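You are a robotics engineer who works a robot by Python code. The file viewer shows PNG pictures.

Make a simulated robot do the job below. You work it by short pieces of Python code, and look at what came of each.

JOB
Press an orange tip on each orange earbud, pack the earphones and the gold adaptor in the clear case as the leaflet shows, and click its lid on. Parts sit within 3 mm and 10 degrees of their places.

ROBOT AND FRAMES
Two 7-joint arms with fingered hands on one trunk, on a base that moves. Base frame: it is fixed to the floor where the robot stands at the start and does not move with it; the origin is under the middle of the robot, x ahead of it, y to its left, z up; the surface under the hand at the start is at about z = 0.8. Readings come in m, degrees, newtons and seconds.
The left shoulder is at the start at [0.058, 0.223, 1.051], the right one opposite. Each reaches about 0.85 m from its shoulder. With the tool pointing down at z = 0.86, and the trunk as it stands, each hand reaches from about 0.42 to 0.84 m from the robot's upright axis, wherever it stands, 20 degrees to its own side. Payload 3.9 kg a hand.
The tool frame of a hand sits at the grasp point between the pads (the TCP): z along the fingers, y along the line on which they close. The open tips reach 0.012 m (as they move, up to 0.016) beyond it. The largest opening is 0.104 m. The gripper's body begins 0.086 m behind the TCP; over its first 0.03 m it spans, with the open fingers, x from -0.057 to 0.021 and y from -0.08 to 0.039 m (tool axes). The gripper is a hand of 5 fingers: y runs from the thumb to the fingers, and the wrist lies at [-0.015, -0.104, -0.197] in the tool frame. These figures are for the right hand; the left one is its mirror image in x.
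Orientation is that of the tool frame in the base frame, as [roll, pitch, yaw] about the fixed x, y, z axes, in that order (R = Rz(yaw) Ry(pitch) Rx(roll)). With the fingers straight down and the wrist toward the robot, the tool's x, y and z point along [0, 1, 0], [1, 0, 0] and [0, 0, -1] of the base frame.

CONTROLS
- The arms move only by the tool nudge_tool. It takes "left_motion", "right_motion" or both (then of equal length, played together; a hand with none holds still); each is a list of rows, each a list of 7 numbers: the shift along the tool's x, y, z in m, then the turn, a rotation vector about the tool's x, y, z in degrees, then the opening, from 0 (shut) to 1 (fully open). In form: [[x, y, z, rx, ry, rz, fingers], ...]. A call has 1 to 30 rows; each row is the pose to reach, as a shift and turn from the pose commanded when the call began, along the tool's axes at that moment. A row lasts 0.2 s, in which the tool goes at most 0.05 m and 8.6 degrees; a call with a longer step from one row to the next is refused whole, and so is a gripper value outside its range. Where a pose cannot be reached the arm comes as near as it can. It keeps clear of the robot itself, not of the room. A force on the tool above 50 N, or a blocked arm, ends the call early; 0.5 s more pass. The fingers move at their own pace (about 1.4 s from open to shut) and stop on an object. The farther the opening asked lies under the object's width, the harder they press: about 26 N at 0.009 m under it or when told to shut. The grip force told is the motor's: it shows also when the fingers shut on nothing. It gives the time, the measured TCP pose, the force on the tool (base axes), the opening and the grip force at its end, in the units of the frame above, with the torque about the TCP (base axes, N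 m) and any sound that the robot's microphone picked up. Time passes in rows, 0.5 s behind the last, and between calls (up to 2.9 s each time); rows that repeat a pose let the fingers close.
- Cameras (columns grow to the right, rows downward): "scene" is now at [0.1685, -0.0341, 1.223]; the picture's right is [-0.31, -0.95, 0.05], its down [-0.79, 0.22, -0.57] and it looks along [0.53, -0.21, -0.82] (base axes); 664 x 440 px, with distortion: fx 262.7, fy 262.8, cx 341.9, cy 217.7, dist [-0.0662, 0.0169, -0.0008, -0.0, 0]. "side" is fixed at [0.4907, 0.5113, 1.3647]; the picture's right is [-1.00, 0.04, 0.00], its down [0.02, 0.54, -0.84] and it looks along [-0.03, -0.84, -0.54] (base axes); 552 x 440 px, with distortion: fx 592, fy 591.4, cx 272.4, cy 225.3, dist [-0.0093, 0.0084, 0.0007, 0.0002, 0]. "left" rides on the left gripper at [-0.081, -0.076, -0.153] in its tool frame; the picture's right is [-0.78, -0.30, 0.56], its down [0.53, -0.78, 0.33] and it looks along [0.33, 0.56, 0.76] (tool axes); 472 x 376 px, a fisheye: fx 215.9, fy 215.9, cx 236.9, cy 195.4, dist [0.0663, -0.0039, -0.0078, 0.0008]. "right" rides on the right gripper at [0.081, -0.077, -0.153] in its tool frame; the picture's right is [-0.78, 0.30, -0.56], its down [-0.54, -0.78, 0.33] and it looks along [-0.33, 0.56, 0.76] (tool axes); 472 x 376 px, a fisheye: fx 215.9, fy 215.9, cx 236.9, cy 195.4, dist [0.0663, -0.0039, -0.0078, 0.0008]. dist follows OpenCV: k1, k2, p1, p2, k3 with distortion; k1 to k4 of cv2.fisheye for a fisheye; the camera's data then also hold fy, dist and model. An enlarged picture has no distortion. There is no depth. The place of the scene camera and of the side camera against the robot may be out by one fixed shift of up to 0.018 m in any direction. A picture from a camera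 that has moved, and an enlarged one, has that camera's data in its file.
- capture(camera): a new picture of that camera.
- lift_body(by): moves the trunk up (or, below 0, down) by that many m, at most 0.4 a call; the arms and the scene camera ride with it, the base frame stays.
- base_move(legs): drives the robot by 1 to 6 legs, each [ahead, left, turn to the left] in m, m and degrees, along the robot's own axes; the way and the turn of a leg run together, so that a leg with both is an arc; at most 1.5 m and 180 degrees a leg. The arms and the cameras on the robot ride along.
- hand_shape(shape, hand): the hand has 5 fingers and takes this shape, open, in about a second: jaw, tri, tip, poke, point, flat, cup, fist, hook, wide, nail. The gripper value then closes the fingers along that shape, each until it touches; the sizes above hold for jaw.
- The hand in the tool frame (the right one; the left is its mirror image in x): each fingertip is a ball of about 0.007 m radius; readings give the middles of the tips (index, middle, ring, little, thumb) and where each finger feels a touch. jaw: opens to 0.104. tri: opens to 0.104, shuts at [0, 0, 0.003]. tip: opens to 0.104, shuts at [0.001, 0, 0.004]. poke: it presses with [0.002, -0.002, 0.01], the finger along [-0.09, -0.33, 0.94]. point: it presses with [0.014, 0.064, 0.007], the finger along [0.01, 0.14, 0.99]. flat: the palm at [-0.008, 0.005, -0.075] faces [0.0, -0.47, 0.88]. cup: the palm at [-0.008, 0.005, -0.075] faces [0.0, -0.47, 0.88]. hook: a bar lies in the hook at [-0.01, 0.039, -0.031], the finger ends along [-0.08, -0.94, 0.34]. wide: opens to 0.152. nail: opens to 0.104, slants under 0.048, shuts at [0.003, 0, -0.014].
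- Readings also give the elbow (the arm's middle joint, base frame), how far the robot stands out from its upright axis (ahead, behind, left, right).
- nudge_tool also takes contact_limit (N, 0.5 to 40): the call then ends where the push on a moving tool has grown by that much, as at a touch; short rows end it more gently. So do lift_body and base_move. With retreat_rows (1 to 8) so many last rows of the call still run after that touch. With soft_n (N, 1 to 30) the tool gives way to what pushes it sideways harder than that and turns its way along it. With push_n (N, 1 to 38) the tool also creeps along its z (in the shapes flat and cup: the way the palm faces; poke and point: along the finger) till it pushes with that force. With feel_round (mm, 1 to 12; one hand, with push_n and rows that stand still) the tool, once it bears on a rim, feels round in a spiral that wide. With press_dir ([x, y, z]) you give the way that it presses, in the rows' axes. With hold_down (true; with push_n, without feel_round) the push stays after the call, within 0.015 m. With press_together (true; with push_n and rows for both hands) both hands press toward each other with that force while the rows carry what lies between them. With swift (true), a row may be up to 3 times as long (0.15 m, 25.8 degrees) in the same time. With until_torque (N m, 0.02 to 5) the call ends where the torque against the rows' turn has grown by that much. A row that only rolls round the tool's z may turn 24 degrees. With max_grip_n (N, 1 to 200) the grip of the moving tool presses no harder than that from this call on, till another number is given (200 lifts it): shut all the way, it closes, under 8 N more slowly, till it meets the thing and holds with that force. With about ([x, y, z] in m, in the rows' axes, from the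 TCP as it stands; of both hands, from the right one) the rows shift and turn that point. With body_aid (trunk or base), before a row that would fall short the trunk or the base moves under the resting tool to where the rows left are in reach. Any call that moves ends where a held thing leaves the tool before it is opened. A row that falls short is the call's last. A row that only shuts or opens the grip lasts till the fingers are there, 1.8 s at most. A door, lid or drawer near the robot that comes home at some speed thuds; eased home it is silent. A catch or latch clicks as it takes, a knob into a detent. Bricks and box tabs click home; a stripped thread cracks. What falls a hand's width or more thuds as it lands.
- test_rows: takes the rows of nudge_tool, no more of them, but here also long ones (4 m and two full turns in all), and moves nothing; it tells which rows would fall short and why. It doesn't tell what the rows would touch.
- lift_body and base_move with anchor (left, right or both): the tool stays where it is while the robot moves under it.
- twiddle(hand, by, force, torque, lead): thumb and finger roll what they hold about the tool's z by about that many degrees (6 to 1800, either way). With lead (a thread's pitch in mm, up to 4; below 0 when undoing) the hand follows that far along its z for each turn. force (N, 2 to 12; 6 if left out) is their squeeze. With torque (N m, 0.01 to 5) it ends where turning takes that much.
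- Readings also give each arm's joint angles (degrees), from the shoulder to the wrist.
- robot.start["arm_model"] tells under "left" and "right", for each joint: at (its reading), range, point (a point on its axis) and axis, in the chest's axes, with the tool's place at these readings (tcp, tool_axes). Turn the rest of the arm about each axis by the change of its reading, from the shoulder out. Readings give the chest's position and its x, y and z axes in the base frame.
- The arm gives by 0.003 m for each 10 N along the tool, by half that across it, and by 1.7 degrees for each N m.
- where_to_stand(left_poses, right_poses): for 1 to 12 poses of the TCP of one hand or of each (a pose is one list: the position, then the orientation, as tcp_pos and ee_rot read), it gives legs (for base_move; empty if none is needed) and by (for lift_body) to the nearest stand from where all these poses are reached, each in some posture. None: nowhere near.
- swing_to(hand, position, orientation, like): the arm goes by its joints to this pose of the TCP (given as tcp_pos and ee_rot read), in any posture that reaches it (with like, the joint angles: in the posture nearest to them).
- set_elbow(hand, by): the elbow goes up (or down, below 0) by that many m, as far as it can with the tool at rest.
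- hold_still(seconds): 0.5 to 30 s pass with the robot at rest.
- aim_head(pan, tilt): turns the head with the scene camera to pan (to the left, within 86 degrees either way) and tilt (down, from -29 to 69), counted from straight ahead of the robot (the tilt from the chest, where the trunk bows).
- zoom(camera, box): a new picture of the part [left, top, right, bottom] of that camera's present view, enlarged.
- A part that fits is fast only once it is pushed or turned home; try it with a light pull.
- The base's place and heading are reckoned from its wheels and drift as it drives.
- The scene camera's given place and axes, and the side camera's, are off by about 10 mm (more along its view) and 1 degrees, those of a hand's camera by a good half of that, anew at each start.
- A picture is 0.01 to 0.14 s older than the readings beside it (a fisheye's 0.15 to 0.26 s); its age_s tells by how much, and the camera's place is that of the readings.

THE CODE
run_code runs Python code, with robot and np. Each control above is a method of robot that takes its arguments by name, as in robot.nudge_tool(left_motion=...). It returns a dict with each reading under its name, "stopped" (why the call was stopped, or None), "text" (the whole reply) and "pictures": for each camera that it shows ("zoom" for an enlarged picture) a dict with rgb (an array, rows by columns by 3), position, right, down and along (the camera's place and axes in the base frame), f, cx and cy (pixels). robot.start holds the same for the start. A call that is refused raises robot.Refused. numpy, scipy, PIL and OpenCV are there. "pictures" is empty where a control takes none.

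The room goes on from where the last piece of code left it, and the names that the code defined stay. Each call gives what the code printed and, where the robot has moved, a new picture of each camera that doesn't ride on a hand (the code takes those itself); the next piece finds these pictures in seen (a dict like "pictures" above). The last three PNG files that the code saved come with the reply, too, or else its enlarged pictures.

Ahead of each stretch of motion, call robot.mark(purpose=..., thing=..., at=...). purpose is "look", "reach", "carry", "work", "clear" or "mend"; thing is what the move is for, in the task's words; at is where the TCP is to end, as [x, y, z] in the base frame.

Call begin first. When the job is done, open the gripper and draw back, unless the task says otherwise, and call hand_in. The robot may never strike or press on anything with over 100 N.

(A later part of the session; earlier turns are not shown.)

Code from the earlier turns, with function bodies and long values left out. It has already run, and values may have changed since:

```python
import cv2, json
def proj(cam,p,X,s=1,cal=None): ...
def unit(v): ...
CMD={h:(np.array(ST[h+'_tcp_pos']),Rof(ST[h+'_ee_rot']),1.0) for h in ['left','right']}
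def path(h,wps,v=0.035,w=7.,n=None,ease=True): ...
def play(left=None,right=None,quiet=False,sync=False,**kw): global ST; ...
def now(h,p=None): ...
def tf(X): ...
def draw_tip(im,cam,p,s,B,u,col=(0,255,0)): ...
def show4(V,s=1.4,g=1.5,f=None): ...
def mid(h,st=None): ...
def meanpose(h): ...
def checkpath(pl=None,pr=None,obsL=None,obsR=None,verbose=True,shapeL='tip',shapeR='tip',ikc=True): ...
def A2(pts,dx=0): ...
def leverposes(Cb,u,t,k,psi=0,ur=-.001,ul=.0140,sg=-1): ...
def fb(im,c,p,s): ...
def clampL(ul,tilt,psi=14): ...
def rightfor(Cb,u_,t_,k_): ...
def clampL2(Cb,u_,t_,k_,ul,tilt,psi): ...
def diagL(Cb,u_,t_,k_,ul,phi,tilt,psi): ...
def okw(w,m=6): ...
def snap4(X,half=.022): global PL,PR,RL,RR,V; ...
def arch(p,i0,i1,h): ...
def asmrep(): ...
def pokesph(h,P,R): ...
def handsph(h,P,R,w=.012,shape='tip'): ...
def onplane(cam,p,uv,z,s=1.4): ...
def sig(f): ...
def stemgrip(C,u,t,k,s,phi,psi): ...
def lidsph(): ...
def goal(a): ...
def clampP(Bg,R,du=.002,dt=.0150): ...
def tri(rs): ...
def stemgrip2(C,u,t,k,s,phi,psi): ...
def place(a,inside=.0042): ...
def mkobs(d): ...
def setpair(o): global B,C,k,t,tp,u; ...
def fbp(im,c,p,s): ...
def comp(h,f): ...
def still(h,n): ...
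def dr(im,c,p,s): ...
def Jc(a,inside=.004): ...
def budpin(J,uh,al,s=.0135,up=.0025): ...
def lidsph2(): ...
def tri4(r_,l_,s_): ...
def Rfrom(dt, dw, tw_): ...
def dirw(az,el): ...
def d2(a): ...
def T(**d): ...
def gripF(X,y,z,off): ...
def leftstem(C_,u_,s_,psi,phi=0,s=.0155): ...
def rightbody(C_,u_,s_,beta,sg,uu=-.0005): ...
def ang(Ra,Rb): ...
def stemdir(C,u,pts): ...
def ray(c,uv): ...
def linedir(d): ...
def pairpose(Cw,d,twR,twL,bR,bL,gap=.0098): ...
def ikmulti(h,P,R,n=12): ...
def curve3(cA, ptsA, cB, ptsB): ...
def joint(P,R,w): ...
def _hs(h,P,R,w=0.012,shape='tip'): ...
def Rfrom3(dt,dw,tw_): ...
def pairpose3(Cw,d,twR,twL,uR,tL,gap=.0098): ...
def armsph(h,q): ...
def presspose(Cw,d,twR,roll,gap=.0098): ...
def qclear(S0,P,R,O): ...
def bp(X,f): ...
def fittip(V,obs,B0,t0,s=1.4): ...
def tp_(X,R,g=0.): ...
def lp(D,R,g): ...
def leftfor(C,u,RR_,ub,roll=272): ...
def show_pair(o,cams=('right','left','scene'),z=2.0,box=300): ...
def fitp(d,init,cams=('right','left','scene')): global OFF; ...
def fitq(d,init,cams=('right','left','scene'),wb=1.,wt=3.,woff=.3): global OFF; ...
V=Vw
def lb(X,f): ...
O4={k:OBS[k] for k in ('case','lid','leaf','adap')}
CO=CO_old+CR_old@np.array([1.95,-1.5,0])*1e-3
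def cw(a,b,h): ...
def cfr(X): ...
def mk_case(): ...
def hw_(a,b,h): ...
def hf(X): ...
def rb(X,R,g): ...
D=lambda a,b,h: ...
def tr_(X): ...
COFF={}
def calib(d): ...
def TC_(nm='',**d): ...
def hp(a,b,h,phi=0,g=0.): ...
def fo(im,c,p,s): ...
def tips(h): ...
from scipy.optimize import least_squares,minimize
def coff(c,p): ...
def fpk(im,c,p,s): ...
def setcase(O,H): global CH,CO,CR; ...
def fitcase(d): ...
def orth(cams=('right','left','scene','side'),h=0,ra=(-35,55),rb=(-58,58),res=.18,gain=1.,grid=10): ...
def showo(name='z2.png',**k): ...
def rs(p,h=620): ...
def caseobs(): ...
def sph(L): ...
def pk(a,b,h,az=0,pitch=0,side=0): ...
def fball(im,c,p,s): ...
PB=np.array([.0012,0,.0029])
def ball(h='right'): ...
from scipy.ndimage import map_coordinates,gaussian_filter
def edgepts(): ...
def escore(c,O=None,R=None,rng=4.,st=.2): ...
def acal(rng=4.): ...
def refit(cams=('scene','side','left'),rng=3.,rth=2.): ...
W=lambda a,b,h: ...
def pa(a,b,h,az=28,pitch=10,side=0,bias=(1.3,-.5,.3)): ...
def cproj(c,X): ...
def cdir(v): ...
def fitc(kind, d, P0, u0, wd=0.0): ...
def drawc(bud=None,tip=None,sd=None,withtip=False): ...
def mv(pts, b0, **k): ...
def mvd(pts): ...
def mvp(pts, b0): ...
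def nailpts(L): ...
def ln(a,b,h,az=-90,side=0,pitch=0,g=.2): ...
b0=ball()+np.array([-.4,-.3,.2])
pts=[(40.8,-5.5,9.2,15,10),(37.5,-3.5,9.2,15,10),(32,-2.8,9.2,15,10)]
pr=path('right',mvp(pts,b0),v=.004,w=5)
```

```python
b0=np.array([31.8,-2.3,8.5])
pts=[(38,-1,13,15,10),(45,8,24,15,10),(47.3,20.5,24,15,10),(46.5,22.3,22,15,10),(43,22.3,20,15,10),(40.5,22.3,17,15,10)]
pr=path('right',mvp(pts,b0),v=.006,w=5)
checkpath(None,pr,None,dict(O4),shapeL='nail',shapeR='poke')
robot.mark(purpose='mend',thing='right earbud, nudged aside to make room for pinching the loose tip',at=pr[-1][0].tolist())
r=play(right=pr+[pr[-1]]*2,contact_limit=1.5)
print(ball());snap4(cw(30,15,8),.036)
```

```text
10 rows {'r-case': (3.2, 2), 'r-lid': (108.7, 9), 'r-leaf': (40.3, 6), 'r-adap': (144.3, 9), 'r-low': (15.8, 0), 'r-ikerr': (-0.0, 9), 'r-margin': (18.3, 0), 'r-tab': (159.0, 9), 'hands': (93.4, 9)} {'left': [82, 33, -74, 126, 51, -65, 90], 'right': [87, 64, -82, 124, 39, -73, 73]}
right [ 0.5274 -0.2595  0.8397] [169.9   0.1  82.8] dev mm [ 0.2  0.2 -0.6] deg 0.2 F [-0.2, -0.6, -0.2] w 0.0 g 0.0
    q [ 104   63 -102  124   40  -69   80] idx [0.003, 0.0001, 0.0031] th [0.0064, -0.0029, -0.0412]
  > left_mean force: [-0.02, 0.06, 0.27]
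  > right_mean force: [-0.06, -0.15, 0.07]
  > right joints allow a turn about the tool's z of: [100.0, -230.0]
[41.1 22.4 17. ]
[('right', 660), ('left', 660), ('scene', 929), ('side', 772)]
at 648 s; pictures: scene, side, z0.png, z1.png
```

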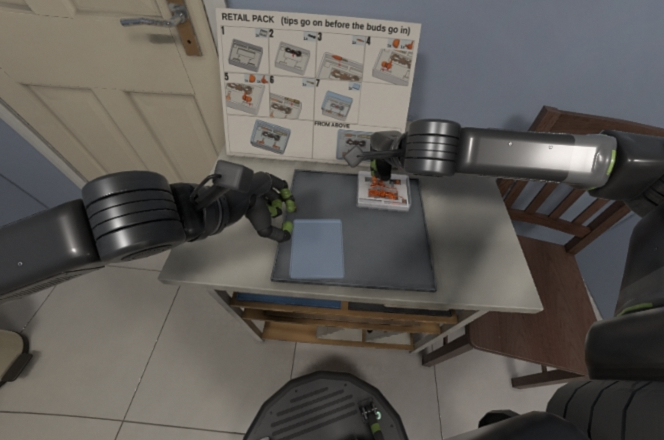

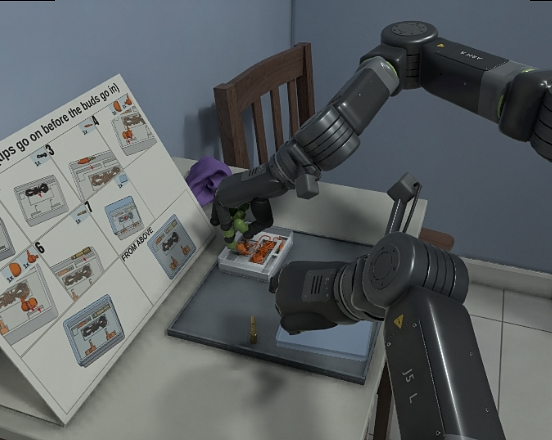

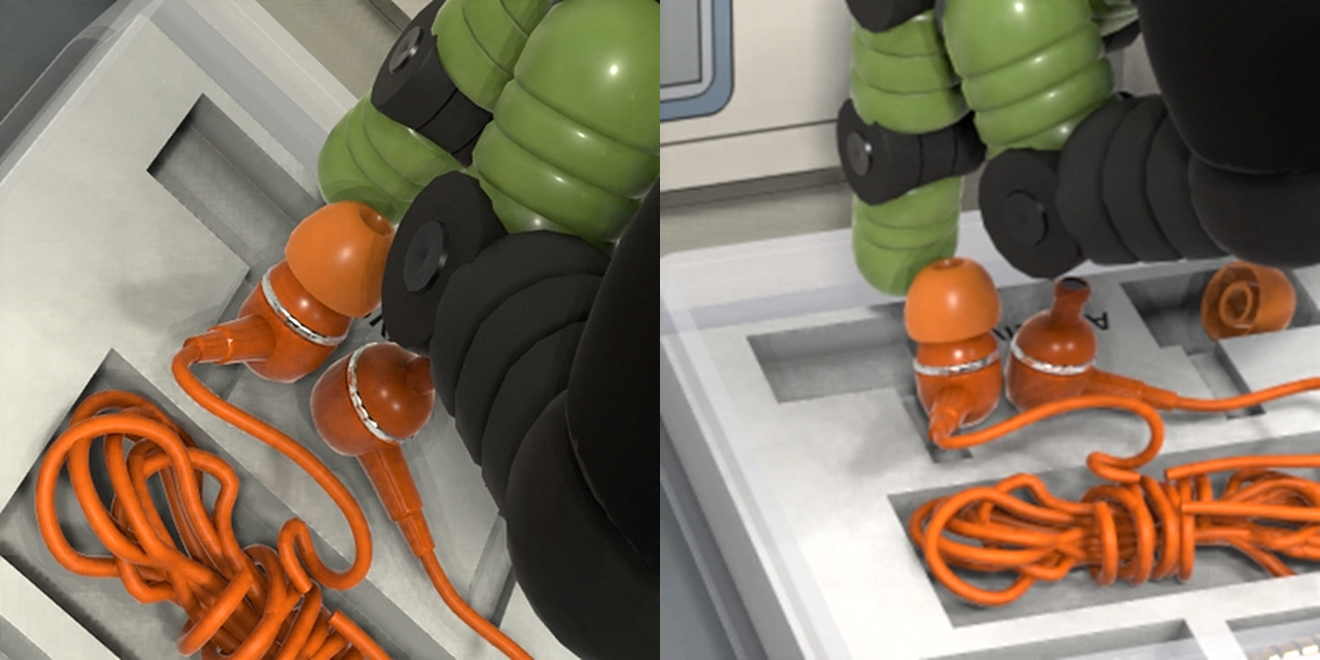

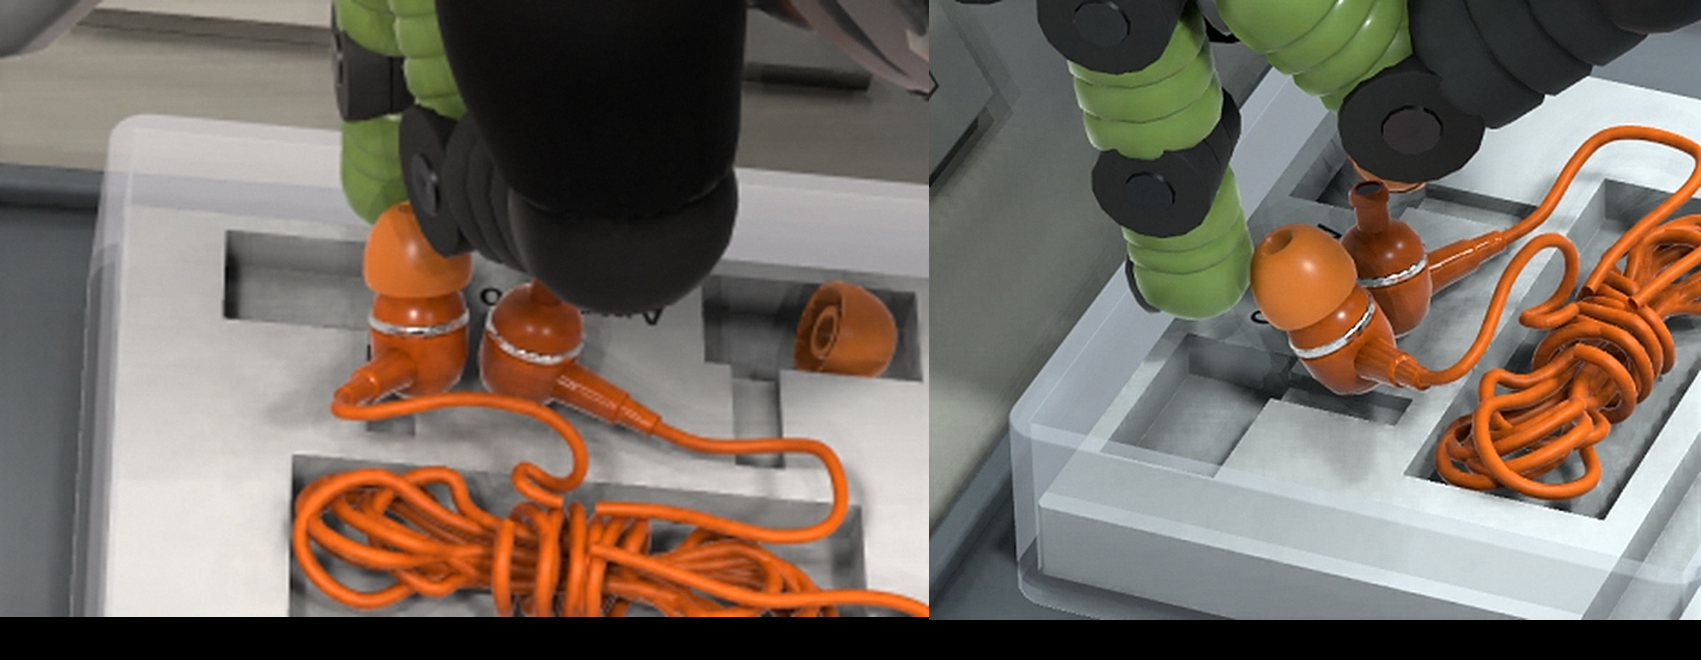

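```python
refit()
TC_('nozL',left=(1072,285),side=(1367,188))
TC_('stemL',right=(424,550),left=(1174,402),scene=(658,428),side=(1503,238))
TC_('bodyL',right=(365,400),left=(1052,370),scene=(530,350),side=(1388,282))
TC_('holeR',right=(376,220),left=(948,264),scene=(403,208),side=(1276,241))
TC_('bodyR',right=(296,325),left=(958,382),scene=(418,345),side=(1340,345))
TC_('stemR',right=(190,352),left=(940,425),scene=(345,395),side=(1425,378))
TC_('tipmouth',left=(1240,302),scene=(826,332))
```

```text
case moved [ 0.03 -0.09 -0.14] score 156 CH -22.2
offsets right [-0.2 -0.8] (25) | left [0.  0.8] (59) | scene [-1.  -0.2] (37) | side [0.2 0.2] (55)
nozL [27.6  5.4 19. ] [ 0.1 -0.2  0.1  0.3]
stemL [16.1 -8.6  5.8] [-0.4 -0.4  0.3  0.1  0.2 -0.2  0.1  0. ]
bodyL [24.9  6.   6.9] [-0.1 -0.2 -0.1 -0.2  0.2  0.3  0.1 -0. ]
holeR [31.8 22.  21.6] [-1.1 -0.4 -0.2 -0.   1.1 -0.4  0.3 -0.1]
bodyR [26.2 18.2  5.6] [-1.2 -0.3  0.4 -0.1  0.7 -0.3 -0.1 -0.1]
stemR [11.2 28.1 11.6] [ 0.1 -0.6  0.2  0.9 -0.  -0.1 -0.  -0.4]
tipmouth [ 38.3 -29.6   1.4] [ 0.1  0.3 -0.  -0.4]
at 648 s; pictures: none, as the robot has not moved
```

```python
pr=path('right',mvd([(-4,-.5,-.3),(-9.5,-.5,-.3)]),v=.004,w=5)
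r=play(right=pr+[pr[-1]]*1,contact_limit=1.5)
print(ball());snap4(cw(26,15,8),.036)
```

```text
right [ 0.5189 -0.2572  0.8411] [169.8   0.   82.8] dev mm [ 0.7 -0.7  1.1] deg 0.2 F [0.4, -0.7, 0.1] w 0.0 g 0.0
    q [ 104   64 -101  126   40  -70   81] idx [0.003, 0.0001, 0.0031] th [0.0064, -0.0029, -0.0412]
  > right joints allow a turn about the tool's z of: [100.0, -230.0]
[32.3 21.7 18.5]
[('right', 660), ('left', 660), ('scene', 929), ('side', 772)]
at 649 s; pictures: scene, side, z0.png, z1.png
```

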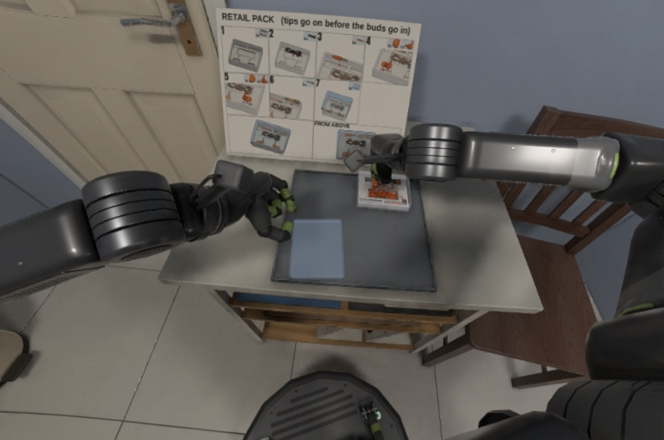

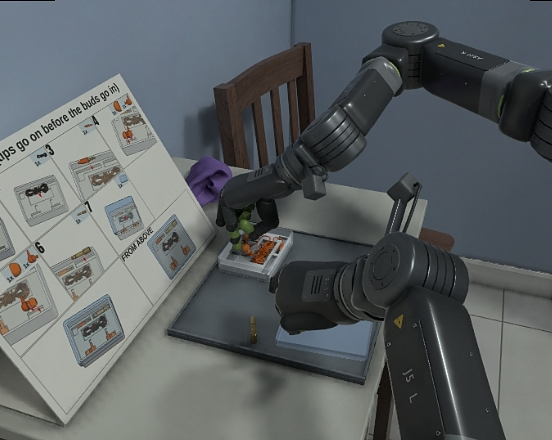

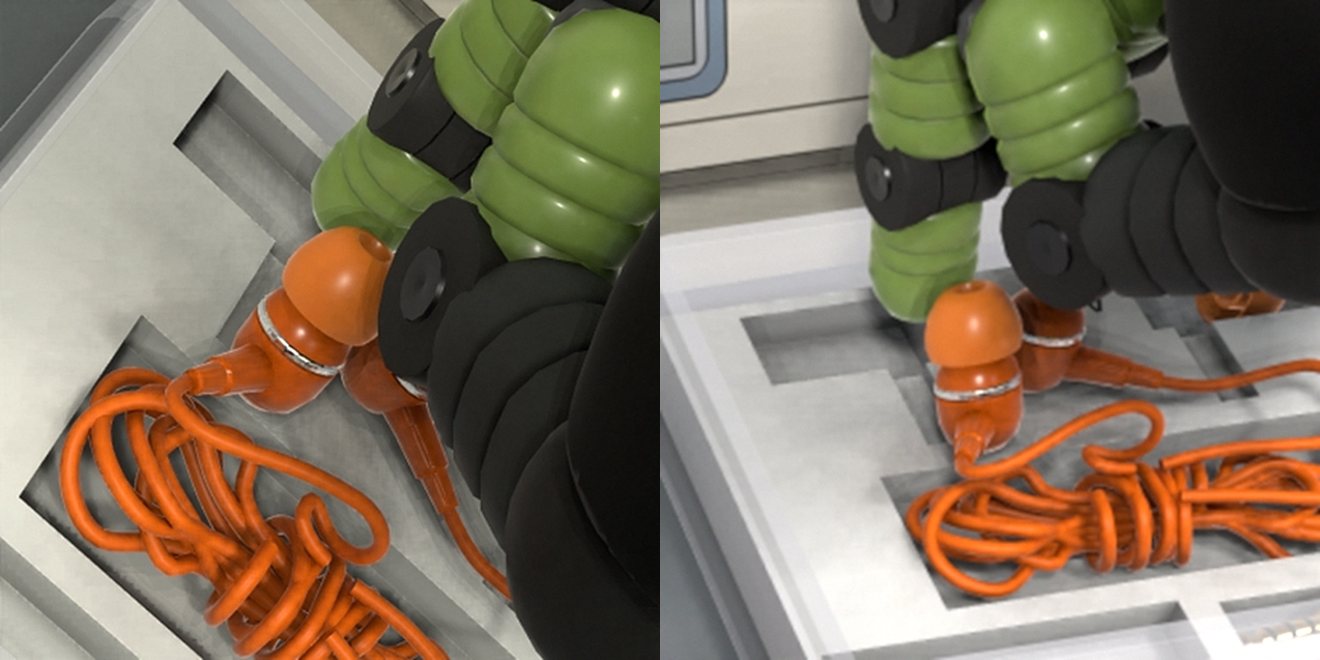

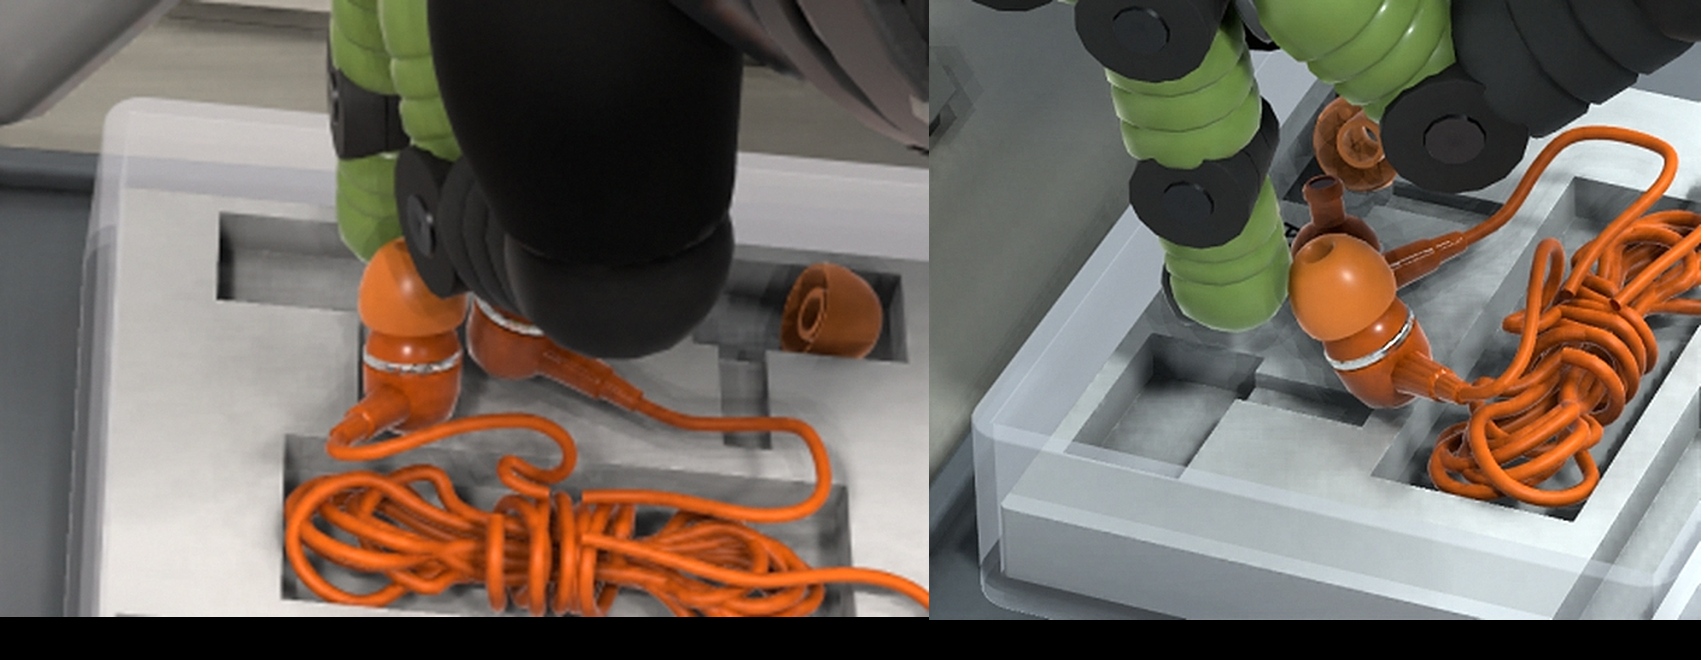

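```python
TC_('nozL',side=(1324,183),scene=(520,250))
TC_('stemL',right=(445,503),left=(1165,383),scene=(641,401),side=(1465,238))
TC_('holeR',right=(373,246),left=(968,288),side=(1320,251))
TC_('bodyR',right=(288,352),left=(978,400),scene=(411,375),side=(1378,355))
print(cfr(onplane('scene',V['scene'],(515,333),CO[2]+.0068)),cfr(onplane('side',V['side'],(1324-929,183),CO[2]+.019)))
```

```text
nozL [26.9  8.  20. ] [ 0.8  1.3  0.5 -1.4]
stemL [17.1 -8.2  5.9] [-1.3  0.6 -0.  -0.6  0.5 -0.3 -0.2 -0.2]
holeR [23.7 20.6 21.3] [-1.5  0.3  0.8 -0.6 -0.7 -0.4]
bodyR [17.5 18.   6.6] [-1.7 -0.2  0.4 -0.   0.9 -0.4 -0.3 -0.4]
[24.9  7.9  6.8] [28.8  5.2 19. ]
at 649 s; pictures: none, as the robot has not moved
```

```python
b0=ball()+np.array([-.4,-.3,.2]);print(b0)
P,R,g=CMD['right'];b0=(b0+cfr(P+R@PB))/2
pts=[(36,19,14,15,10),(35.5,15,10.5,15,10),(31.5,10,10.3,15,10),(37,9,13,15,10),(40.5,0,17,13,10),(40,-28,19.5,10,11),(39.8,-42,16,10,12),(39.8,-42.8,11.5,10,12)]
pr=path('right',mvp(pts,b0),v=.0065,w=5)
checkpath(None,pr,None,dict(O4),shapeL='nail',shapeR='poke')
robot.mark(purpose='mend',thing='loose orange tip, to be tumbled out of the pocket',at=pr[-1][0].tolist())
r=play(right=pr+[pr[-1]]*2,contact_limit=1.5)
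print(ball());snap4(cw(34,-16,6),.04)
```

```text
[31.9 21.4 18.7]
15 rows {'r-case': (2.6, 14), 'r-lid': (104.8, 0), 'r-leaf': (43.1, 6), 'r-adap': (143.6, 1), 'r-low': (14.2, 2), 'r-ikerr': (-0.0, 14), 'r-margin': (16.0, 13), 'r-tab': (157.0, 3), 'hands': (93.8, 0)} {'left': [82, 33, -74, 126, 51, -65, 90], 'right': [80, 74, -77, 128, 35, -70, 75]}
right [ 0.5012 -0.3194  0.8326] [168.    0.   77.5] dev mm [-0.1 -0.1 -1.1] deg 0.3 F [0.1, -0.4, 0.0] w 0.0 g 0.1
    q [ 101   74 -101  128   36  -68   80] idx [0.003, 0.0001, 0.0031] th [0.0064, -0.0029, -0.0412]
  > left_mean force: [-0.11, 0.19, 0.24]
  > right_mean force: [0.08, -0.07, 0.05]
  > right joints allow a turn about the tool's z of: [100.0, -230.0]
[ 38.8 -43.4  10.5]
[('right', 660), ('left', 660), ('scene', 929), ('side', 772)]
at 653 s; pictures: scene, side, z0.png, z1.png
```

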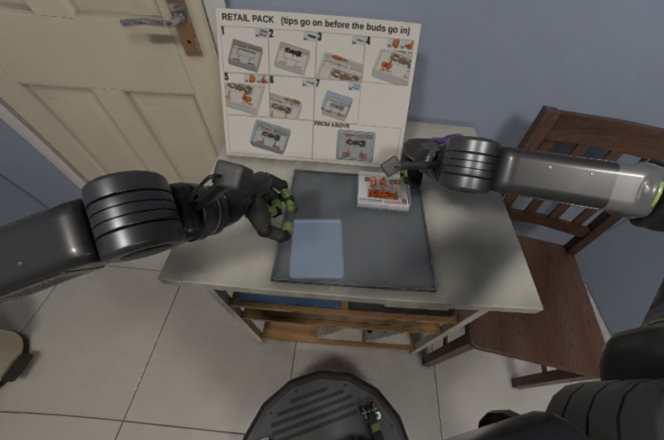

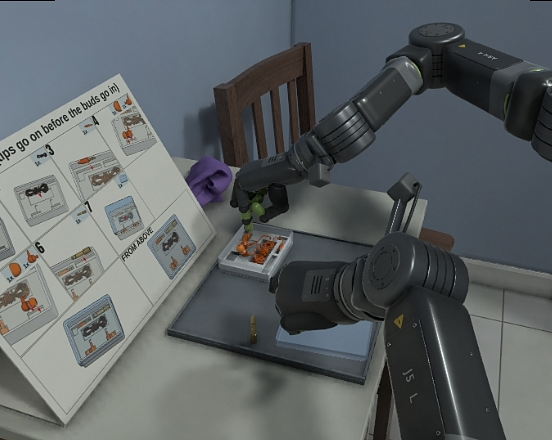

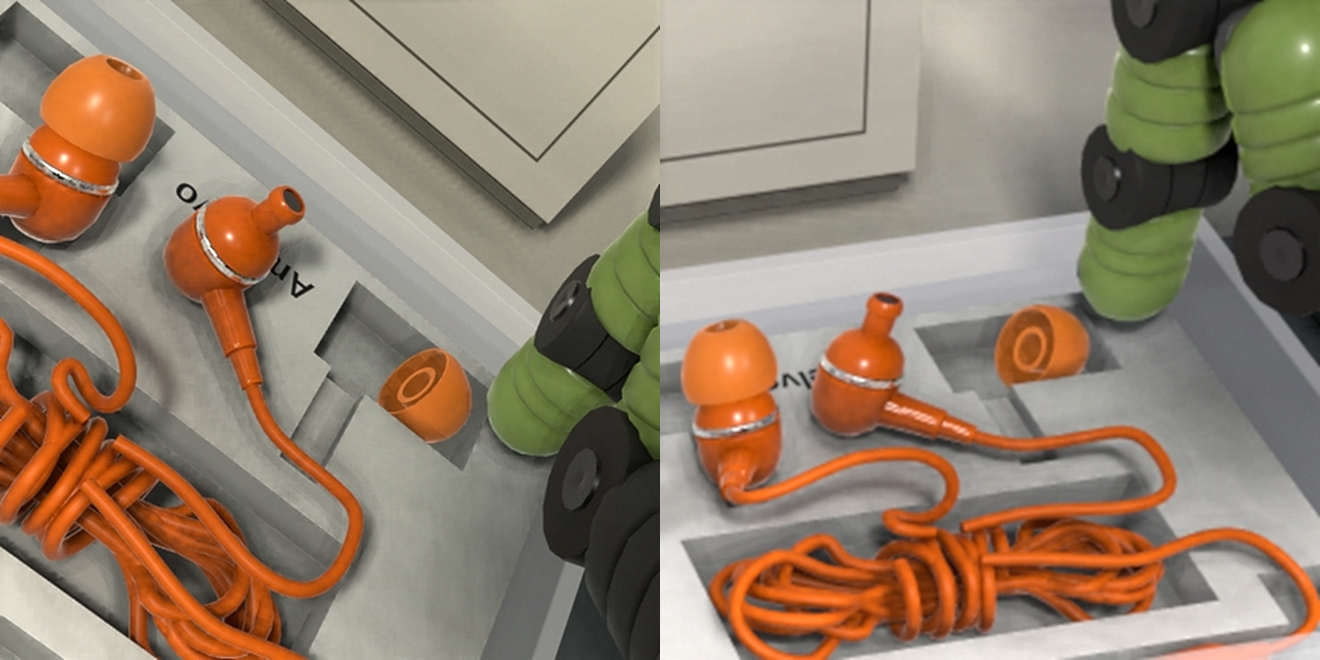

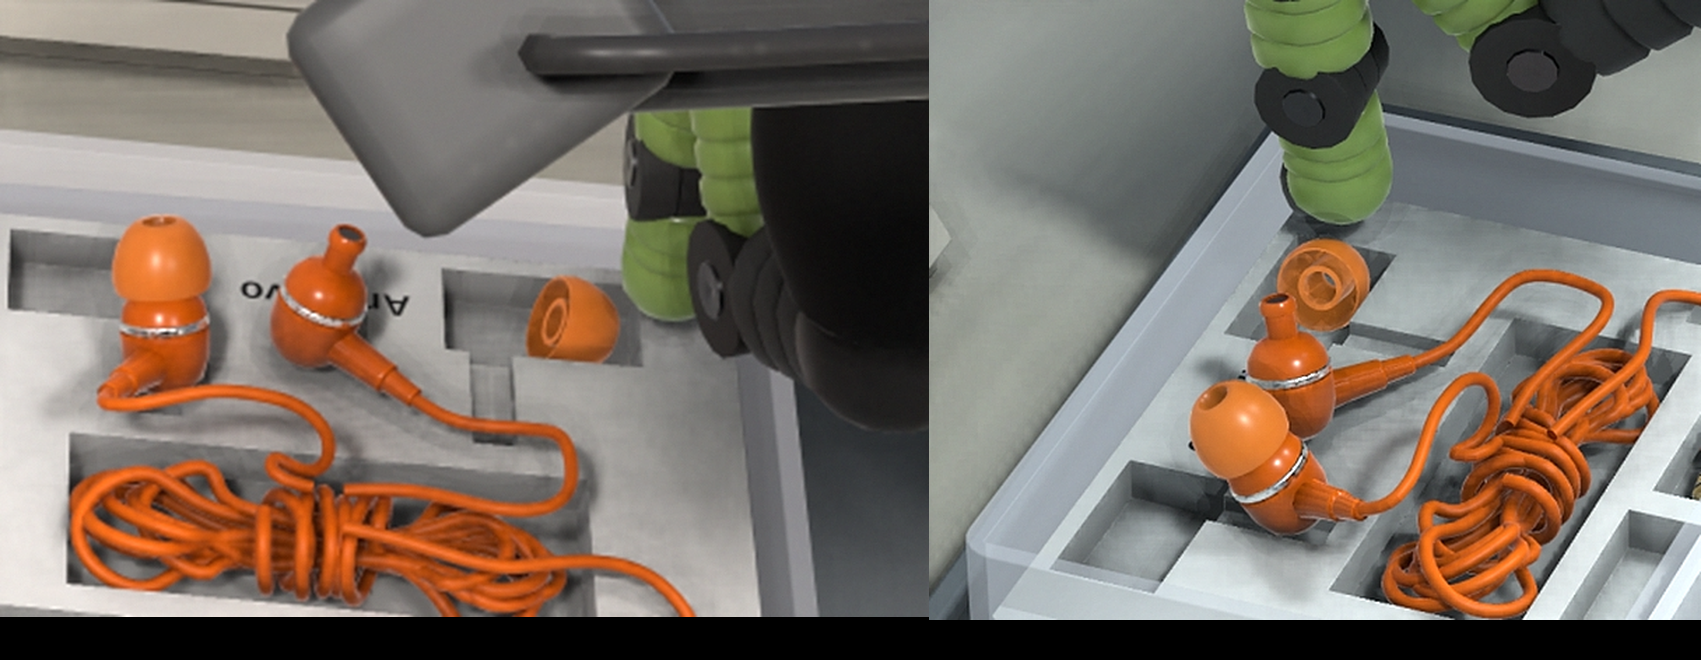

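```python
refit()
TC_('nozL',right=(292,201),left=(887,299),scene=(350,234),side=(1275,299))
TC_('stemL',right=(252,386),left=(975,436),scene=(415,400),side=(1415,364))
TC_('bodyL',right=(215,252),left=(858,385),scene=(317,315),side=(1292,387))
TC_('holeR',right=(121,67),left=(729,327),scene=(162,222),side=(1211,397))
TC_('bodyR',right=(66,188),left=(738,442),scene=(165,340),side=(1278,487))
TC_('stemR',left=(735,492),scene=(107,392),side=(1362,510))
TC_('tipmouth',right=(416,387),left=(1030,348),scene=(553,324),side=(1319,287))
TC_('ball',right=(540,408),left=(1130,270),scene=(669,274),side=(1340,174))
```

```text
case moved [ 0.02 -0.24  0.18] score 170 CH -22.0
offsets right [0.  0.6] (29) | left [0.  0.6] (49) | scene [-1.2  0. ] (54) | side [0.2 0.2] (66)
nozL [32.7  0.3 18.9] [ 0.   0.2  0.1 -0.1 -0.2 -0.1 -0.   0. ]
stemL [ 17.8 -10.    5.9] [-0.   0.2  0.   0.  -0.1 -0.1 -0.1 -0.1]
bodyL [29.5  2.6  7.3] [ 0.4  0.2 -0.2 -0.1 -0.4  0.   0.2  0.1]
holeR [30.9 24.3 19.8] [ 0.5  0.7 -0.7 -0.3 -0.5 -0.1  0.5 -0.1]
bodyR [24.1 21.2  5.4] [-0.2  0.1  0.1 -0.4 -0.   0.4 -0.2 -0. ]
stemR [ 9.1 29.1 11. ] [-0.2 -0.2  0.1  0.3  0.  -0.1]
tipmouth [ 39.4 -30.   -0. ] [-0.  -0.1  0.   0.3  0.1 -0.3  0.1  0. ]
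ball [ 41.6 -43.2   9.4] [-0.7 -0.3  0.5  0.7  0.4 -1.  -0.   0.1]
at 653 s; pictures: none, as the robot has not moved
```

```python
def drawball(B=None,tip=None,r=6.8,extra=None):
    B=ball() if B is None else np.array(B,float)
    def f(im,c,p,s):
        o=coff(c,p)/1.4*s;X=cw(*B);d=unit(X-p['position']);e1=unit(np.cross(d,[0,0,1.]));e2=np.cross(d,e1)
        th=np.linspace(0,2*np.pi,60);Q=X+r*1e-3*(np.outer(np.cos(th),e1)+np.outer(np.sin(th),e2))
        cv2.polylines(im,[np.round((proj(c,p,Q,s)+o)*8).astype(np.int32)],True,(0,255,255),1,cv2.LINE_AA,3)
        if tip is not None:
            q=dict(p);q['cx']=p['cx']+o[0]/s;q['cy']=p['cy']+o[1]/s;draw_tip(im,c,q,s,tip[0],tip[1])
        if extra: extra(im,c,p,s,o)
    show4(V,f=f)
snap4(cw(39,-33,4),.022)
drawball(tip=(cw(39.2,-29.1,1.1),cdir((0,-.94,-.35))))
print(ball())
```

```text
[('right', 660), ('left', 660), ('scene', 929), ('side', 772)]
[('right', 660), ('left', 660), ('scene', 929), ('side', 772)]
[ 38.7 -43.3  10.5]
at 653 s; pictures: z0.png, z1.png
```

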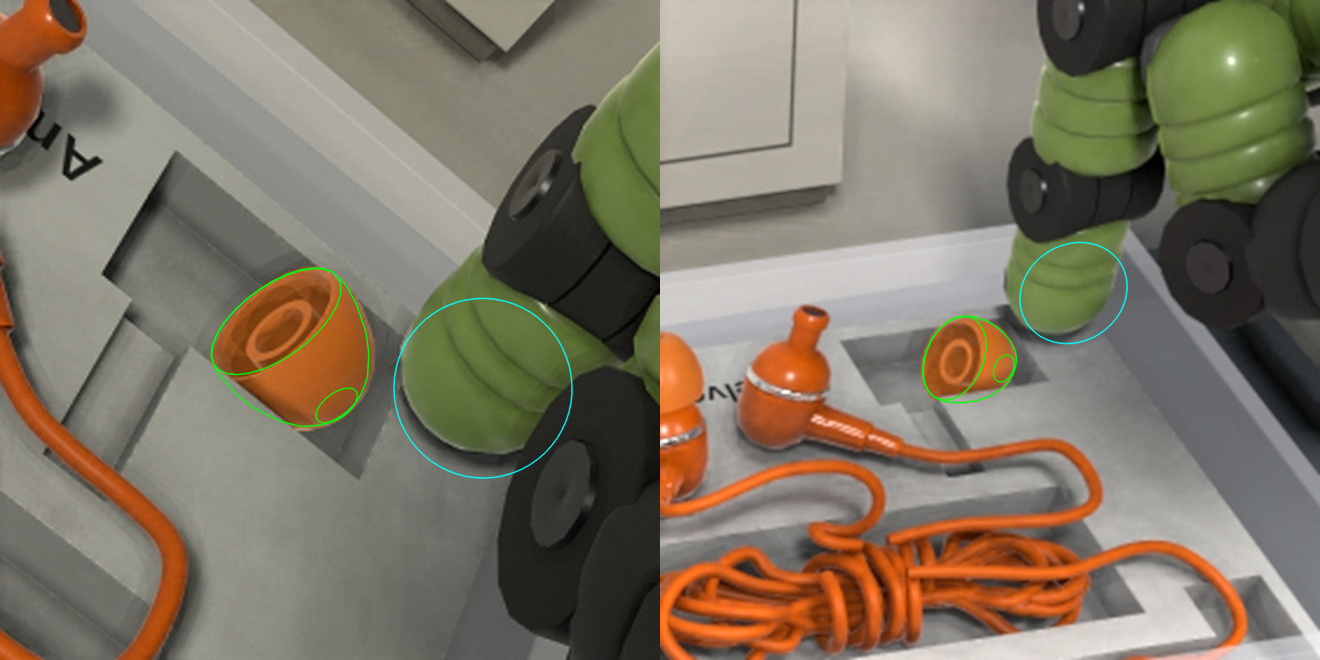

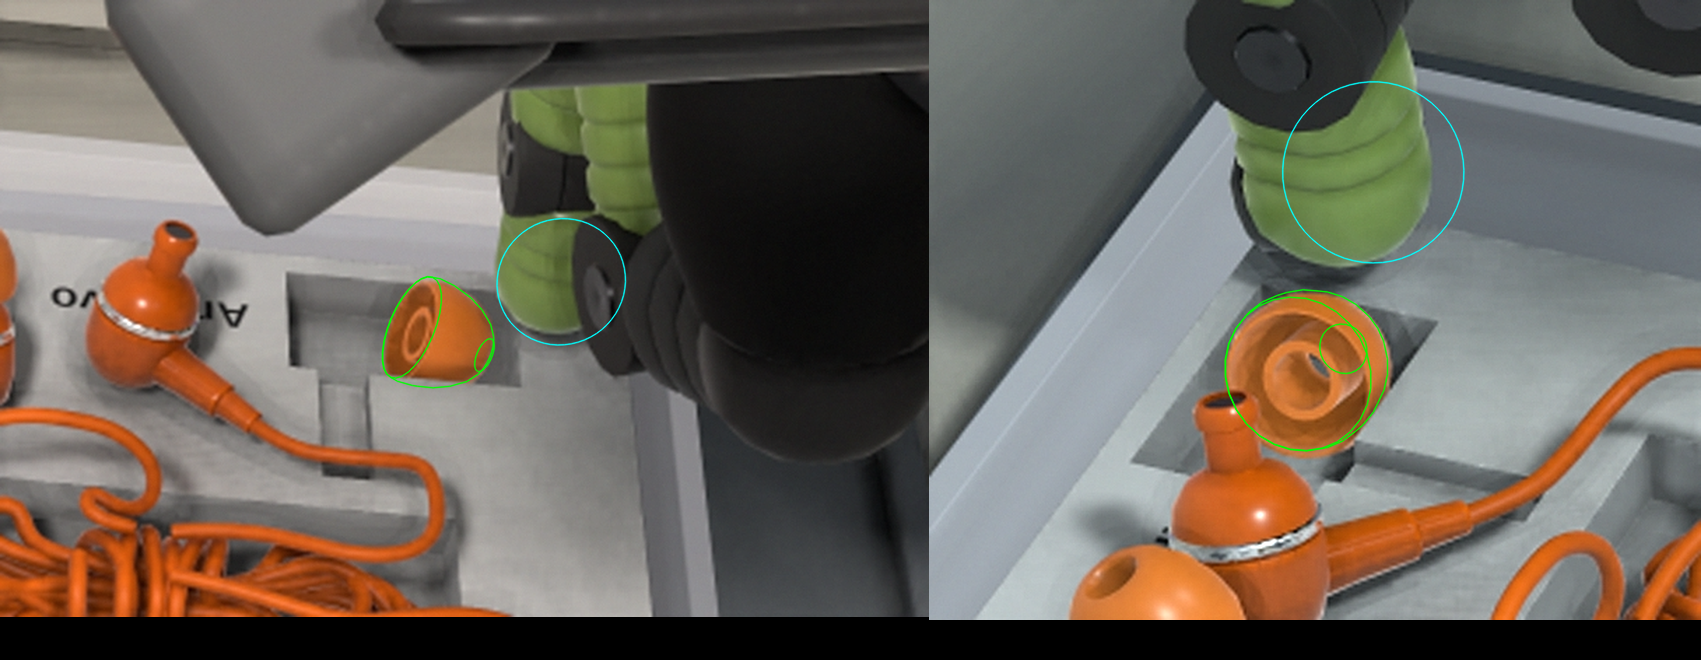

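```python
def fitball(B0=None,r=6.7,cams=None,h='right',span=80):
    B=ball(h)+np.array([1.2,0,0]) if B0 is None else np.array(B0,float)
    P,R=now(h);fd=R@np.array([-.09 if h=='right' else .09,-.33,.94])
    M={}
    for c in (cams or V):
        rgb=V[c]['rgb'].astype(float);gi=(rgb[...,1]-(rgb[...,0]+rgb[...,2])/2)/(rgb.mean(2)+8);og=(rgb[...,0]-rgb[...,1])/(rgb.mean(2)+8)
        M[c]=(gaussian_filter(gi,.6),gaussian_filter(og,.6),gaussian_filter(rgb.mean(2),.6))
    for it in range(3):
        rays=[]
        for c,(gi,og,L) in M.items():
            p=V[c];X=cw(*B);d=unit(X-p['position']);e1=unit(fd-d*(fd@d));e2=np.cross(d,e1);o=coff(c,p)/1.4
            for t in np.radians(np.arange(-span,span+1,8)):
                e=np.cos(t)*e1+np.sin(t)*e2;rr=np.arange(r-3.5,r+3.5,.1);uv=proj(c,p,X+np.outer(rr,e)*1e-3)+o
                if uv.min()<1 or uv[:,0].max()>gi.shape[1]-2 or uv[:,1].max()>gi.shape[0]-2: continue
                g=map_coordinates(gi,uv[:,::-1].T,order=1);k=np.where(g<.17)[0]
                if len(k)==0 or k[0]<3 or k[0]>len(rr)-8: continue
                k=k[0];q=uv[k+7][::-1,None]
                if map_coordinates(og,q,order=1)[0]>.2 or map_coordinates(L,q,order=1)[0]<55: continue
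                rays.append((c,p['position'],unit(X+rr[k]*e*1e-3-p['position'])))
        def res(x):
            X=cw(*x[:3]);return np.r_[[np.linalg.norm(np.cross(X-O,D))*1e3-x[3] for c,O,D in rays],(x[3]-r)*3,(x[:3]-B)*.03]
        s=least_squares(res,np.r_[B,r],loss='soft_l1',f_scale=.25);B=s.x[:3]
    print('ball seen',B.round(1),'r %.1f'%s.x[3],'kin',ball(h),'n',{c:sum(q[0]==c for q in rays) for c in M},'rms %.2f'%np.sqrt((s.fun**2).mean()));return B
Bs=fitball();drawball(Bs,r=6.6)
```

```text
ball seen [ 42.1 -43.7   8.9] r 6.7 kin [ 38.7 -43.3  10.5] n {'right': 6, 'left': 8, 'scene': 5, 'side': 13} rms 0.27
[('right', 660), ('left', 660), ('scene', 929), ('side', 772)]
at 653 s; pictures: z0.png, z1.png
```

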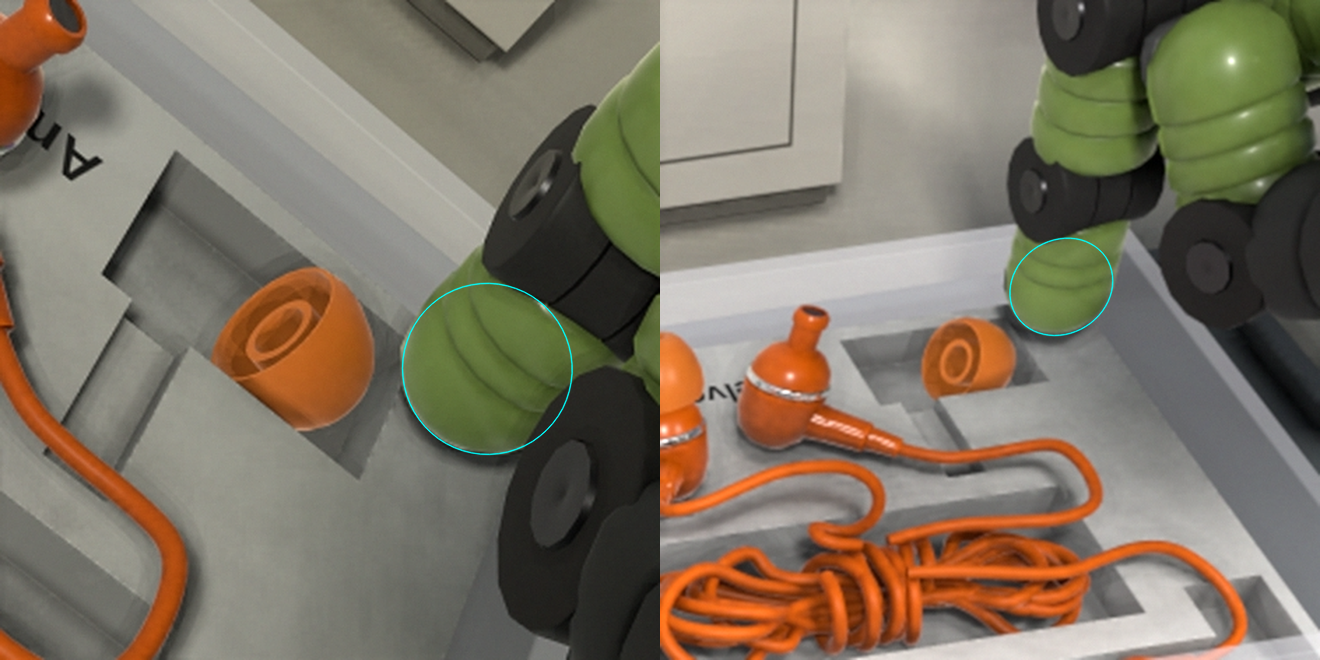

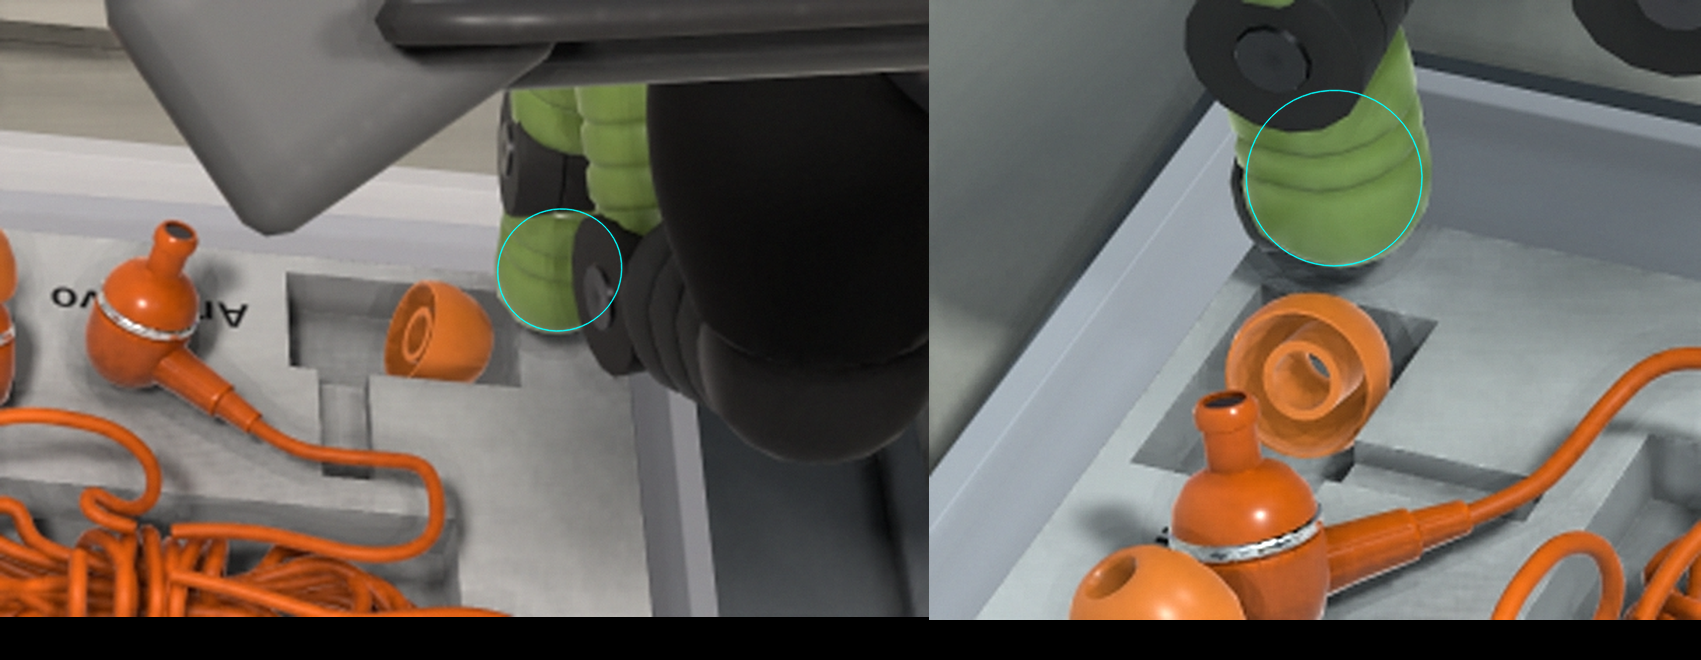

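```python
b0=np.array([41.8,-43.5,9.3])
pr=path('right',mv([(40,-42.5,9.1),(39.7,-39,8.6),(39.7,-37,7.4),(39.7,-35.5,5.8)],b0),v=.002,w=5)
robot.mark(purpose='mend',thing='loose orange tip, tumbled out of the pocket',at=pr[-1][0].tolist())
r=play(right=pr+[pr[-1]]*2,contact_limit=1.5)
snap4(cw(39,-28,3),.022);Bs=fitball(ball()+np.array([2.8,-.4,-1.2]));drawball(Bs,r=6.6)
```

```text
right [ 0.5014 -0.313   0.8316] [168.    0.   77.4] dev mm [0. 0. 0.] deg 0.0 F [0.3, -0.2, 1.6] w 0.0 g 0.0
    q [ 101   73 -101  128   35  -68   81] idx [0.0009, -0.0003, 0.0032] th [0.0064, -0.0029, -0.0412]
  > right_touch: [[0.0059, -0.0001, 0.0082], -, -, -, -]
  > right joints allow a turn about the tool's z of: [100.0, -230.0]
  > stopped in row 6 (right hand): the force on the tool changed by as much as was asked; the commanded pose now lies on the row's line, as far along as the tool got
STOPPED stopped in row 6 (right hand): the force on the tool changed by as much as was asked; the commanded pose now lies on the row's line, as far along as the tool got
[('right', 660), ('left', 660), ('scene', 929), ('side', 772)]
ball seen [ 38.5 -37.5   8.5] r 6.7 kin [ 38.1 -36.    9.2] n {'right': 0, 'left': 5, 'scene': 0, 'side': 10} rms 0.08
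[('right', 660), ('left', 660), ('scene', 929), ('side', 772)]
at 654 s; pictures: scene, side, z0.png, z1.png
```

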